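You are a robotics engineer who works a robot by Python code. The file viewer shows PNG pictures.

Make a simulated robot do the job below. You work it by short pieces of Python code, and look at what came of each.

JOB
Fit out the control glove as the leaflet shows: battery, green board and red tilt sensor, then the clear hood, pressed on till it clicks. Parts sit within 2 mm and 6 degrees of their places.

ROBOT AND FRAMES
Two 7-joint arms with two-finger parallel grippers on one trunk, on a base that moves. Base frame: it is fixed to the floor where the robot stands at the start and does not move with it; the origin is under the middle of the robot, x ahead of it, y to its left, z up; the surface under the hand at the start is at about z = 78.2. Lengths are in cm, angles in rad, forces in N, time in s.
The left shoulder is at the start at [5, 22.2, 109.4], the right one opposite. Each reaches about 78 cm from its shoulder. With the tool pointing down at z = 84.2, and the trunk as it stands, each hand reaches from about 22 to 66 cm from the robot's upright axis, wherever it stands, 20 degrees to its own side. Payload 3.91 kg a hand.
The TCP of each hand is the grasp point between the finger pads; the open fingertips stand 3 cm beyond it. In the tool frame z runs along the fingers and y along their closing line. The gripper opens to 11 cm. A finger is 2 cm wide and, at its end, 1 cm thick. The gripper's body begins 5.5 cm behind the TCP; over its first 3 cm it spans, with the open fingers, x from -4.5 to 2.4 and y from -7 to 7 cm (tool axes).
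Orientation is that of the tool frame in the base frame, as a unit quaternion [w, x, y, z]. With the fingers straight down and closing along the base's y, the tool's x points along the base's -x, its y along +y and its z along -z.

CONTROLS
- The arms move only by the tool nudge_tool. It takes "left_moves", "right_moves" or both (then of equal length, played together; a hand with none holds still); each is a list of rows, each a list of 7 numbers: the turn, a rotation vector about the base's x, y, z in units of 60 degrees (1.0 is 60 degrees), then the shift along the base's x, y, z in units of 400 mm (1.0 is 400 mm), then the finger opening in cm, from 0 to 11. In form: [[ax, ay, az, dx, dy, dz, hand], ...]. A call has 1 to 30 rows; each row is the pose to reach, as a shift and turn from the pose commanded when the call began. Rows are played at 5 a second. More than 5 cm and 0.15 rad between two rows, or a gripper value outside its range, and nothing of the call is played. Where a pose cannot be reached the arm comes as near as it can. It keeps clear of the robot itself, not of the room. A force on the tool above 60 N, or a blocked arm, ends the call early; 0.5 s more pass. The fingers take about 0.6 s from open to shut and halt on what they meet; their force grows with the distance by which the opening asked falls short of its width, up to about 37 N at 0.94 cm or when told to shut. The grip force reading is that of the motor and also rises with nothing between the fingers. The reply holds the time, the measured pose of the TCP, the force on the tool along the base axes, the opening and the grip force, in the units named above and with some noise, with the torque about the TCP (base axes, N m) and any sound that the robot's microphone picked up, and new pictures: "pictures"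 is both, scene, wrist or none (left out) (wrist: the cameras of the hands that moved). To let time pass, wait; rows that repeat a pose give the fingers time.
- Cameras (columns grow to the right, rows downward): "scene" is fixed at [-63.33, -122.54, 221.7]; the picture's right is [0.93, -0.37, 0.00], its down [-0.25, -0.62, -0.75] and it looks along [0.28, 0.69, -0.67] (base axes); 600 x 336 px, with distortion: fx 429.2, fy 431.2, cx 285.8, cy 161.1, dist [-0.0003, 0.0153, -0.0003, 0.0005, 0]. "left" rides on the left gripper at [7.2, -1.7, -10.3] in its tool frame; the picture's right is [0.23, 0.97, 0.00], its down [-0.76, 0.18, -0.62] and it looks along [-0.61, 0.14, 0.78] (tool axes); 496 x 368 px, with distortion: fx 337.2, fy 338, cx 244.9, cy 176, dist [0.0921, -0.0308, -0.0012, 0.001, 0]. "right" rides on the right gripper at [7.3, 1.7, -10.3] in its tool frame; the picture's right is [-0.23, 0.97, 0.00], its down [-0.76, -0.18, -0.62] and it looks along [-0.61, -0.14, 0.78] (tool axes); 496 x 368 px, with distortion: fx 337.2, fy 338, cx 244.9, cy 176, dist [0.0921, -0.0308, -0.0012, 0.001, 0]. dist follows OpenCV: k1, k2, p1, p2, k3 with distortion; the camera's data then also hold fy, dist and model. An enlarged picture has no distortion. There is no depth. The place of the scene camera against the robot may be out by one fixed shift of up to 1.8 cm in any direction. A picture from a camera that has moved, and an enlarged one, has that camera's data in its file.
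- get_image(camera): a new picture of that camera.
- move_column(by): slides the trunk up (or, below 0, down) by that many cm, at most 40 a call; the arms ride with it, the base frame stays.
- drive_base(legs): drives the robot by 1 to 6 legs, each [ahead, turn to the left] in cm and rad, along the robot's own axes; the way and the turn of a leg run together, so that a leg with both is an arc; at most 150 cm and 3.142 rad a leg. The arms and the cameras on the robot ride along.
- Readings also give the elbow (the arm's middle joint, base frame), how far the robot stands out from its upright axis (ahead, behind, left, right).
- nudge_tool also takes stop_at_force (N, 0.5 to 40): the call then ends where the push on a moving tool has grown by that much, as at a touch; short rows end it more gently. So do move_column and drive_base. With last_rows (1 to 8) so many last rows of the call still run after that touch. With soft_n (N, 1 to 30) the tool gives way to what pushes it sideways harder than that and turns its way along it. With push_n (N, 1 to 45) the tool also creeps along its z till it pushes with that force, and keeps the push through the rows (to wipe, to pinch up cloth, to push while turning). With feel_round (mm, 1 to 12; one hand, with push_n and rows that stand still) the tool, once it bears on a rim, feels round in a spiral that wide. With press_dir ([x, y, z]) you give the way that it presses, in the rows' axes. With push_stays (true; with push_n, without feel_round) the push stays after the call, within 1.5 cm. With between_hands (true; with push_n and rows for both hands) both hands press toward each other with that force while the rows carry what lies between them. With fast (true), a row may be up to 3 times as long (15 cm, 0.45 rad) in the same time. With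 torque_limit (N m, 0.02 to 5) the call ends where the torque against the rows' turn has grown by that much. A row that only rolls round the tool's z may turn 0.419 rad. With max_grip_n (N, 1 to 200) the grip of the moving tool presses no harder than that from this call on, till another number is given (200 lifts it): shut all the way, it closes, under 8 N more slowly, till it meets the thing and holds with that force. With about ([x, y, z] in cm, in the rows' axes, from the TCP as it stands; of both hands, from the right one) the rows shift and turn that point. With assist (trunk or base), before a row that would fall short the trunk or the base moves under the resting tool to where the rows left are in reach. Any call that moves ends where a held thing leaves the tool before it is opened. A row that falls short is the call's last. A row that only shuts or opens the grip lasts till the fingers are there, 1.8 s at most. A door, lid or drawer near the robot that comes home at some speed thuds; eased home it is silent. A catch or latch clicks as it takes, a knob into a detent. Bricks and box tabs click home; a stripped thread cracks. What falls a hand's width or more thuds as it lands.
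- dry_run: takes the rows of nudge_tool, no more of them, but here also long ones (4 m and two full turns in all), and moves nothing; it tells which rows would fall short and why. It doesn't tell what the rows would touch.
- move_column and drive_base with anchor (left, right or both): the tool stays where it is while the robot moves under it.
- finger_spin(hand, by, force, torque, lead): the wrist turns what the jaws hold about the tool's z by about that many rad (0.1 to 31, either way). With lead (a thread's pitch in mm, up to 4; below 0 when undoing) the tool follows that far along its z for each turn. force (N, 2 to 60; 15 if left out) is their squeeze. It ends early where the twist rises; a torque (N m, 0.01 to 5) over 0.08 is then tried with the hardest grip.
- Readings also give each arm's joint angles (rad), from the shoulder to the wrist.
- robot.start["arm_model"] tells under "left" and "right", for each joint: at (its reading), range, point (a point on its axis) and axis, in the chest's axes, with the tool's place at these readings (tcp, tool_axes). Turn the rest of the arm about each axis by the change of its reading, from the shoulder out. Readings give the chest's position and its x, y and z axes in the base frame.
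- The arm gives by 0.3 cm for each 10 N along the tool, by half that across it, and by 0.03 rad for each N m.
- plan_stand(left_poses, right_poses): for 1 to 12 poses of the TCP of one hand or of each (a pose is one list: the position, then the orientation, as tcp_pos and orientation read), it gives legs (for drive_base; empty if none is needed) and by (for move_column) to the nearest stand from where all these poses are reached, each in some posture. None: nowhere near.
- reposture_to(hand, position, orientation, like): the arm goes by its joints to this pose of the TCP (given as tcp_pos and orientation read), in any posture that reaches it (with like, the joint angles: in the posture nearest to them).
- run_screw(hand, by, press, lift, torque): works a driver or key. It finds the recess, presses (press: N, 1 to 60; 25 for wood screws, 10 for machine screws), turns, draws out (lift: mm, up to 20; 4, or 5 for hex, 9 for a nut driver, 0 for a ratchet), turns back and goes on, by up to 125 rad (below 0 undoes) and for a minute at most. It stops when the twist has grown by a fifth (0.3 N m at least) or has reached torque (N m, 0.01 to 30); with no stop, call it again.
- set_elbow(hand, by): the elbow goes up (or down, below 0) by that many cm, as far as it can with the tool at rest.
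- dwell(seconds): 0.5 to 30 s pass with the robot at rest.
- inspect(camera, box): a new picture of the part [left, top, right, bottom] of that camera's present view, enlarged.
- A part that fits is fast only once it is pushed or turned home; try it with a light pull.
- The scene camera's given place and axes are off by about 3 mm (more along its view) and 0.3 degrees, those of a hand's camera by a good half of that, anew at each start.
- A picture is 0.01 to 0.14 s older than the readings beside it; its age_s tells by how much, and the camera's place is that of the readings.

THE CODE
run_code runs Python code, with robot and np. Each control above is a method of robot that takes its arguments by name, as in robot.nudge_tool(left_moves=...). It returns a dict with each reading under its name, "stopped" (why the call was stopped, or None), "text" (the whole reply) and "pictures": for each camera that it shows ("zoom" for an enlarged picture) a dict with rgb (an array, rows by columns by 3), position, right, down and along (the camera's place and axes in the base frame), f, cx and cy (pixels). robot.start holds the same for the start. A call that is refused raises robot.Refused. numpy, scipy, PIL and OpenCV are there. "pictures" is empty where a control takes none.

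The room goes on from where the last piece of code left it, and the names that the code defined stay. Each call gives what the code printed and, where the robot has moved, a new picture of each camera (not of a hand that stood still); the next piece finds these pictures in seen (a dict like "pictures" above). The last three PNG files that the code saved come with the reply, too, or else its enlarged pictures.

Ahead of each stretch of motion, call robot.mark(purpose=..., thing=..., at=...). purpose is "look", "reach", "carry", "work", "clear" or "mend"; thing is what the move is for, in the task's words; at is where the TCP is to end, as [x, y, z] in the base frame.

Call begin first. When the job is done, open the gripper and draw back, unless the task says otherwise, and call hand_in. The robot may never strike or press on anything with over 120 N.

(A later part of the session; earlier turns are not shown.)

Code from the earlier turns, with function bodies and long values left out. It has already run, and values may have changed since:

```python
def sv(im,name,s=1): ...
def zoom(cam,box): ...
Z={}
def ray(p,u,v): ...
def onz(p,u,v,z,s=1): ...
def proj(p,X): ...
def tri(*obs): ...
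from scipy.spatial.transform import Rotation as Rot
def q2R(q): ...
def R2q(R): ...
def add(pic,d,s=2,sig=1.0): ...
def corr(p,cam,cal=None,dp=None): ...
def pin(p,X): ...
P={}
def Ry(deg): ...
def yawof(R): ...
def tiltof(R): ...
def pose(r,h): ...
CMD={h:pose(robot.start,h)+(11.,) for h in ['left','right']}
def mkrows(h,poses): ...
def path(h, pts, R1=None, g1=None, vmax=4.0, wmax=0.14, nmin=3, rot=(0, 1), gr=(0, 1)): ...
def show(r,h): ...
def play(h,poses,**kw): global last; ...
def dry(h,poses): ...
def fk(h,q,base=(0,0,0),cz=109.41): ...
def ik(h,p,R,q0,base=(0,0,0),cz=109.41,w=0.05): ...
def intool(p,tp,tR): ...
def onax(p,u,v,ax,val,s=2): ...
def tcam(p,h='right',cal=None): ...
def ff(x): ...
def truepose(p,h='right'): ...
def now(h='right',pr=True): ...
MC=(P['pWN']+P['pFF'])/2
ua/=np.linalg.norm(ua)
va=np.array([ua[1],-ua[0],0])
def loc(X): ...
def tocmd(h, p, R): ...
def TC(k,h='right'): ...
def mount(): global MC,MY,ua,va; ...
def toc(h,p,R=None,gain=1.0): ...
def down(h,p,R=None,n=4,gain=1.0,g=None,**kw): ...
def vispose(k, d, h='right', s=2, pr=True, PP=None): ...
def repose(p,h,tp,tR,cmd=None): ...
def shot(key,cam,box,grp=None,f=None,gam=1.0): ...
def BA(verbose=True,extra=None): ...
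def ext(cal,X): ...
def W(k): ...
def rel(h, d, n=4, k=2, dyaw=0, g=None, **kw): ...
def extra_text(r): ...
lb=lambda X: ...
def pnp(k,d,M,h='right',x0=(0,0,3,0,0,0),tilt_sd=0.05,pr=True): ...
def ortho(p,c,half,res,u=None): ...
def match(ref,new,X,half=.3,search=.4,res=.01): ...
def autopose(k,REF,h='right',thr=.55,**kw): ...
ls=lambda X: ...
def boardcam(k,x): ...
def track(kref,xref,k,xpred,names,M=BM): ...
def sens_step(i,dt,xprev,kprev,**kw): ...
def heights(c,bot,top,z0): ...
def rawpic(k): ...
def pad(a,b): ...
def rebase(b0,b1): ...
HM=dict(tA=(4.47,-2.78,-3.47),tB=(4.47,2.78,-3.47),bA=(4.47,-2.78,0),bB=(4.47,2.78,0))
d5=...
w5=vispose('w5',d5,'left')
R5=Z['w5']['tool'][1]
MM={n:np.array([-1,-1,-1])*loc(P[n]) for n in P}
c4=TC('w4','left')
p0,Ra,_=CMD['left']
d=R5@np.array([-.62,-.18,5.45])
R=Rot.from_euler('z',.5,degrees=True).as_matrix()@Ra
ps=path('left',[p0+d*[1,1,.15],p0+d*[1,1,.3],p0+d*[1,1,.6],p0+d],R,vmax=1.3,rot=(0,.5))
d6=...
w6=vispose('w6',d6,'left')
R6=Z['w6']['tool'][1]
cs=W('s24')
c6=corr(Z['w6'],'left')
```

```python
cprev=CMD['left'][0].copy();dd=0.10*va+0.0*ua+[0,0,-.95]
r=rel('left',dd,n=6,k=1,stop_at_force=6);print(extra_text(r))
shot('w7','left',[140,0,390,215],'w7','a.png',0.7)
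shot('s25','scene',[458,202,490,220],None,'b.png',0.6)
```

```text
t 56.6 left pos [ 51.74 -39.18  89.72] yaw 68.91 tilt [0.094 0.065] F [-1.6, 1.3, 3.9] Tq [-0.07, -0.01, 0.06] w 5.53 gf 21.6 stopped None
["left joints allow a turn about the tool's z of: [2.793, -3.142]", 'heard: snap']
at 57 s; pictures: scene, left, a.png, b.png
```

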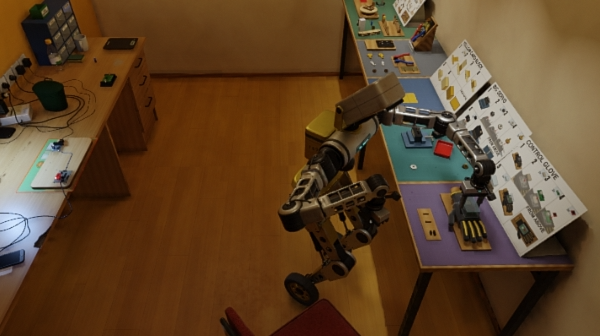

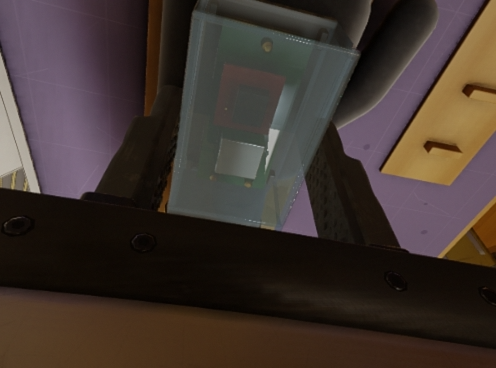

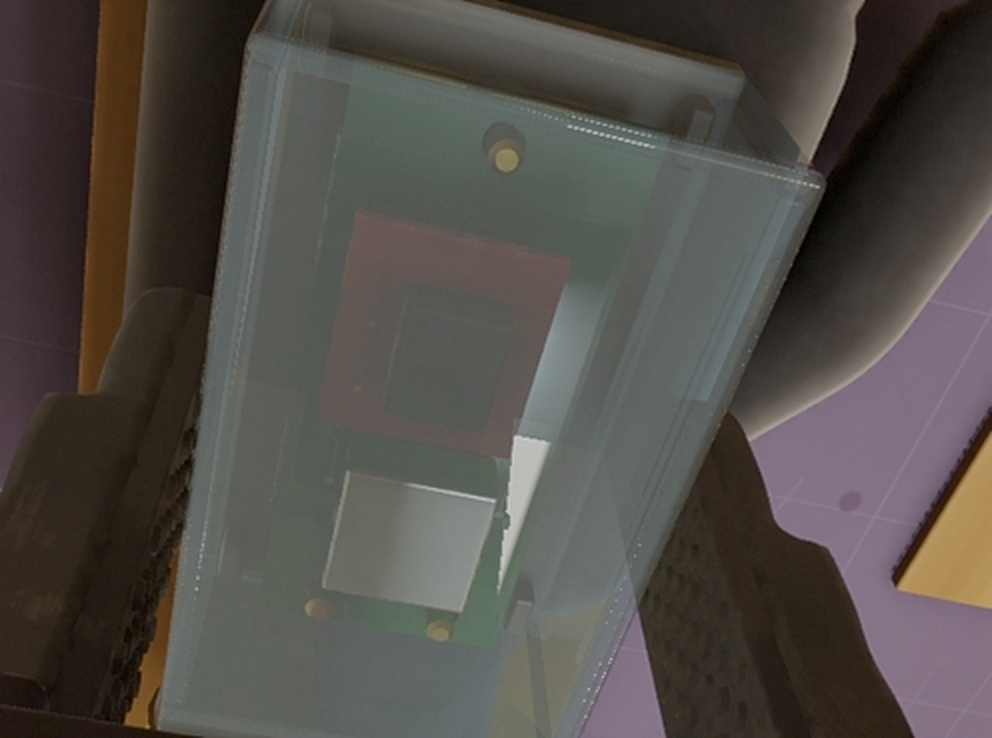

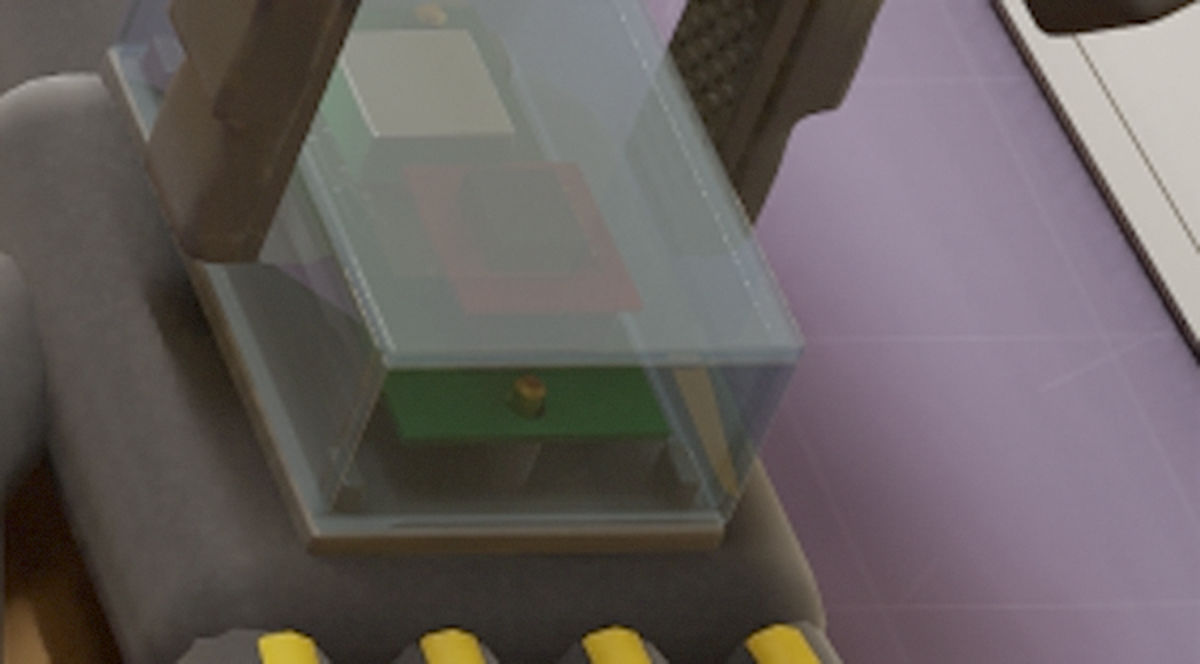

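```python
robot.mark(purpose='work',thing='clear hood',at=[float(MC[0]),float(MC[1]),89.6])
r=rel('left',[-.015,.015,-.28],n=2,k=1);print(extra_text(r));f1=r['left_wrist_force'][2]
shot('s26','scene',[458,202,490,220],None,'a.png',0.6)
up=0.03*(f1+.7)+0.10;print(up)
p0,Ra,g=CMD['left']
r=play('left',[(p0+[0,0,up*a],Ra,g) for a in (.4,.75,1.0)]);print(extra_text(r))
r=robot.dwell(seconds=0.5);last=r;show(r,'left')
shot('s27','scene',[458,202,490,220],None,'b.png',0.6)
```

```text
t 57.2 left pos [ 51.74 -39.18  89.72] yaw 68.97 tilt [0.094 0.065] F [-3.2, 3.0, 9.6] Tq [0.14, -0.03, 0.01] w 5.53 gf 21.6 stopped None
["left joints allow a turn about the tool's z of: [2.793, -3.142]"]
0.4089999999999999
t 58.0 left pos [ 51.74 -39.18  89.72] yaw 68.97 tilt [ 0.159 -0.03 ] F [0.4, 2.2, 2.0] Tq [-0.03, 0.07, 0.01] w 5.53 gf 20.8 stopped None
["left joints allow a turn about the tool's z of: [2.793, -3.142]"]
t 58.5 left pos [ 51.74 -39.18  89.72] yaw 68.97 tilt [ 0.159 -0.03 ] F [-0.1, 0.8, 2.5] Tq [-0.06, 0.03, 0.0] w 5.53 gf 20.8 stopped None
at 59 s; pictures: scene, a.png, b.png
```

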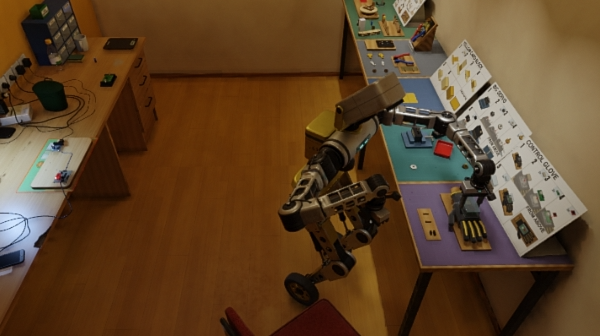

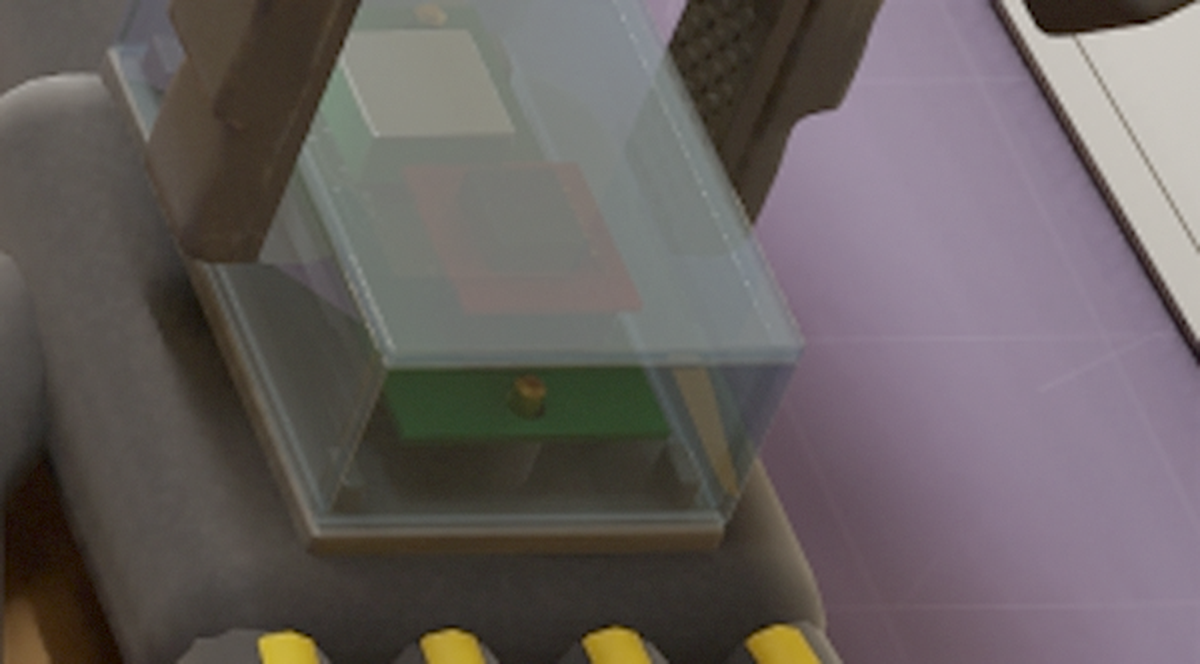

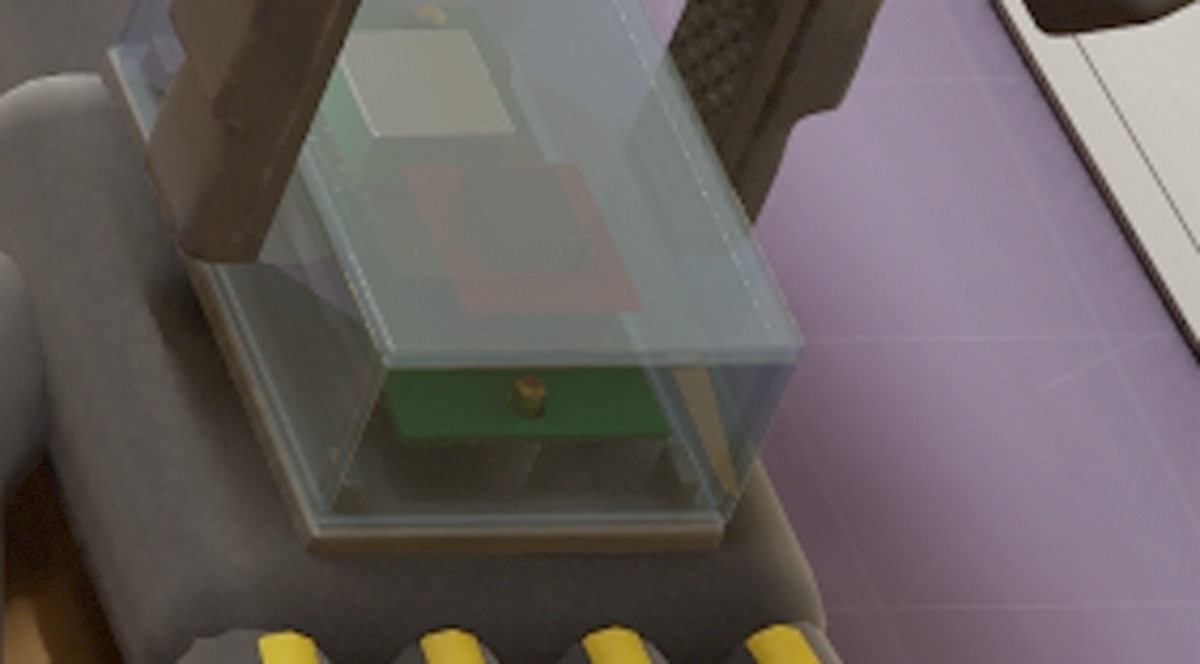

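```python
p0,Ra,g=CMD['left']
r=play('left',[(p0+[0,0,.34*a],Ra,g) for a in (.5,1.0)]);print(extra_text(r))
shot('s28','scene',[458,202,490,220],None,'a.png',0.6)
```

```text
t 59.2 left pos [ 51.74 -39.18  89.72] yaw 68.91 tilt [0.094 0.065] F [-1.0, 0.4, -4.0] Tq [-0.1, 0.0, 0.11] w 5.53 gf 20.8 stopped None
["left joints allow a turn about the tool's z of: [2.793, -3.142]"]
at 59 s; pictures: scene, a.png
```

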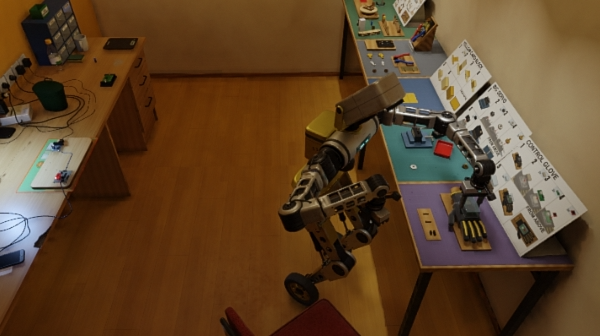

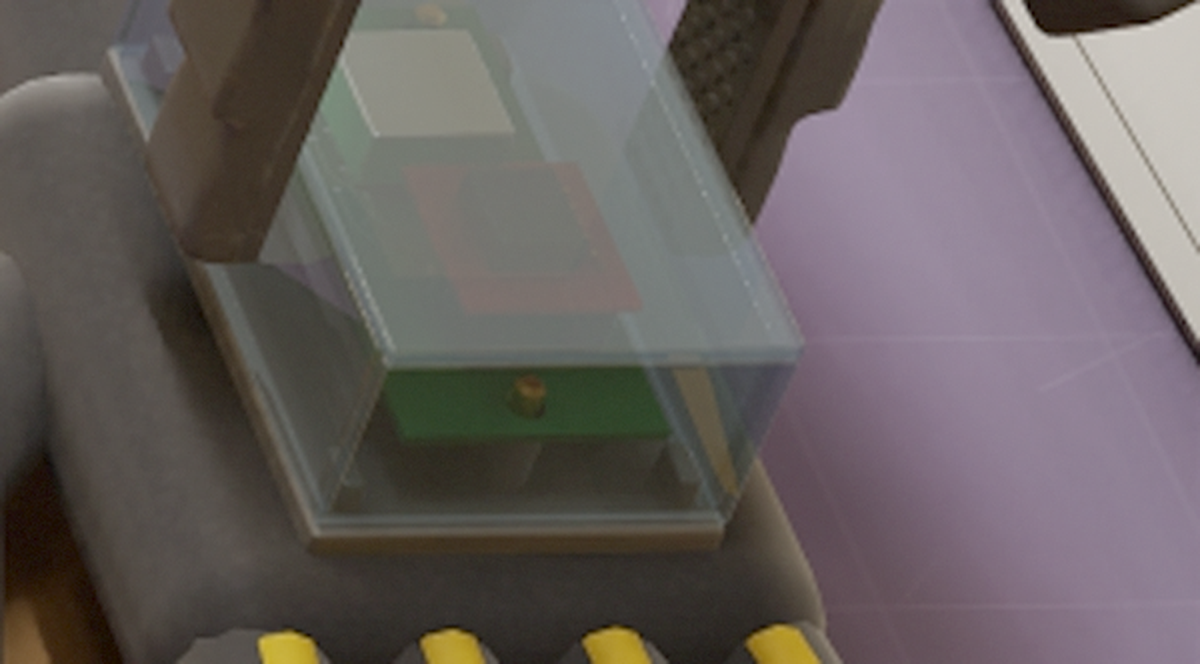

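```python
robot.mark(purpose='clear',thing='clear hood',at=[45,-31,104])
p0,Ra,g=CMD['left'];sv_=CMD['left']
r=play('left',[(p0+[0,0,-.15],Ra,7.2)]);print(extra_text(r))
ps=path('left',[p0+[0,0,7],p0+[0,0,12],[45,-31,104]],Ra,11.0,vmax=3.5)
t=dry('left',ps);print(t)
if 'every row' in t: r=play('left',ps);print(extra_text(r))
shot('f1','scene',[452,196,494,220],None,'a.png',0.7)
shot('f2','scene',[385,105,560,270],None,'b.png',0.8)
```

```text
t 59.7 left pos [ 51.89 -39.09  89.7 ] yaw 68.97 tilt [ 0.159 -0.03 ] F [0.3, 0.0, -0.6] Tq [0.03, 0.01, -0.01] w 7.24 gf 0.0 stopped None
["left joints allow a turn about the tool's z of: [2.793, -3.142]"]
every row is in reach
t 61.9 left pos [ 45.17 -31.21 104.01] yaw 68.91 tilt [0.094 0.065] F [0.7, -0.7, 0.1] Tq [0.0, -0.03, -0.04] w 10.84 gf 0.1 stopped None
["left joints allow a turn about the tool's z of: [3.142, -2.967]"]
at 62 s; pictures: scene, left, a.png, b.png
```

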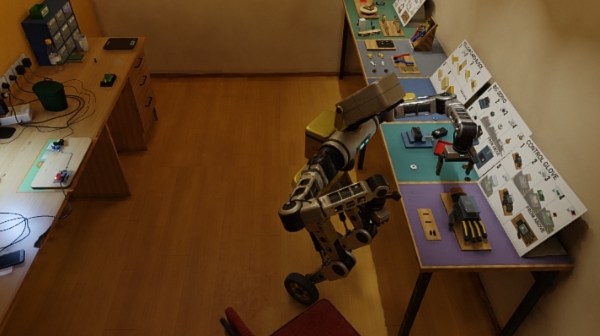

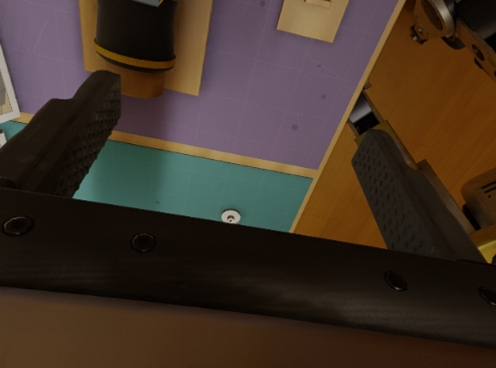

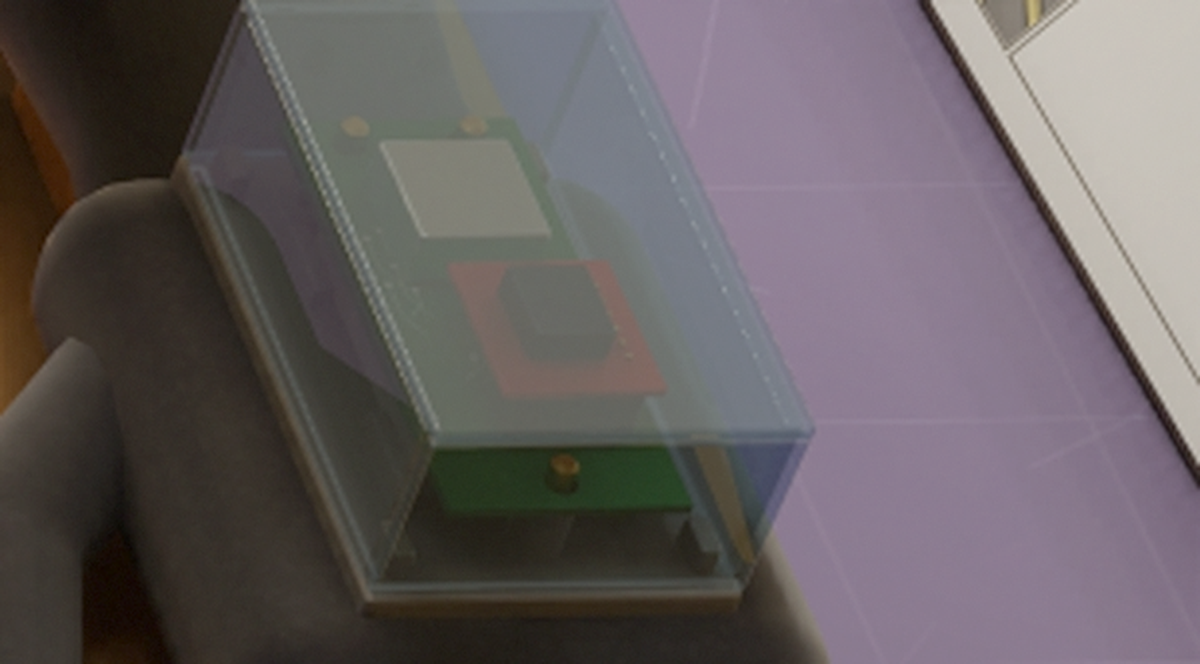

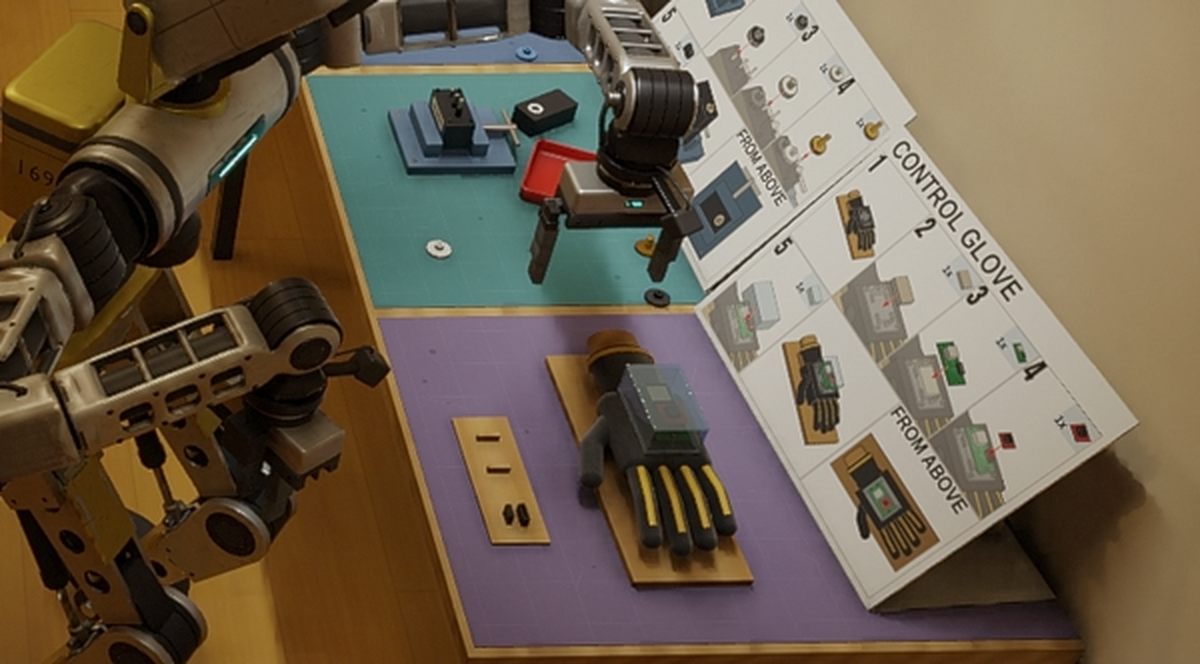

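Request:
hand_in()

```text
Handed in.
```

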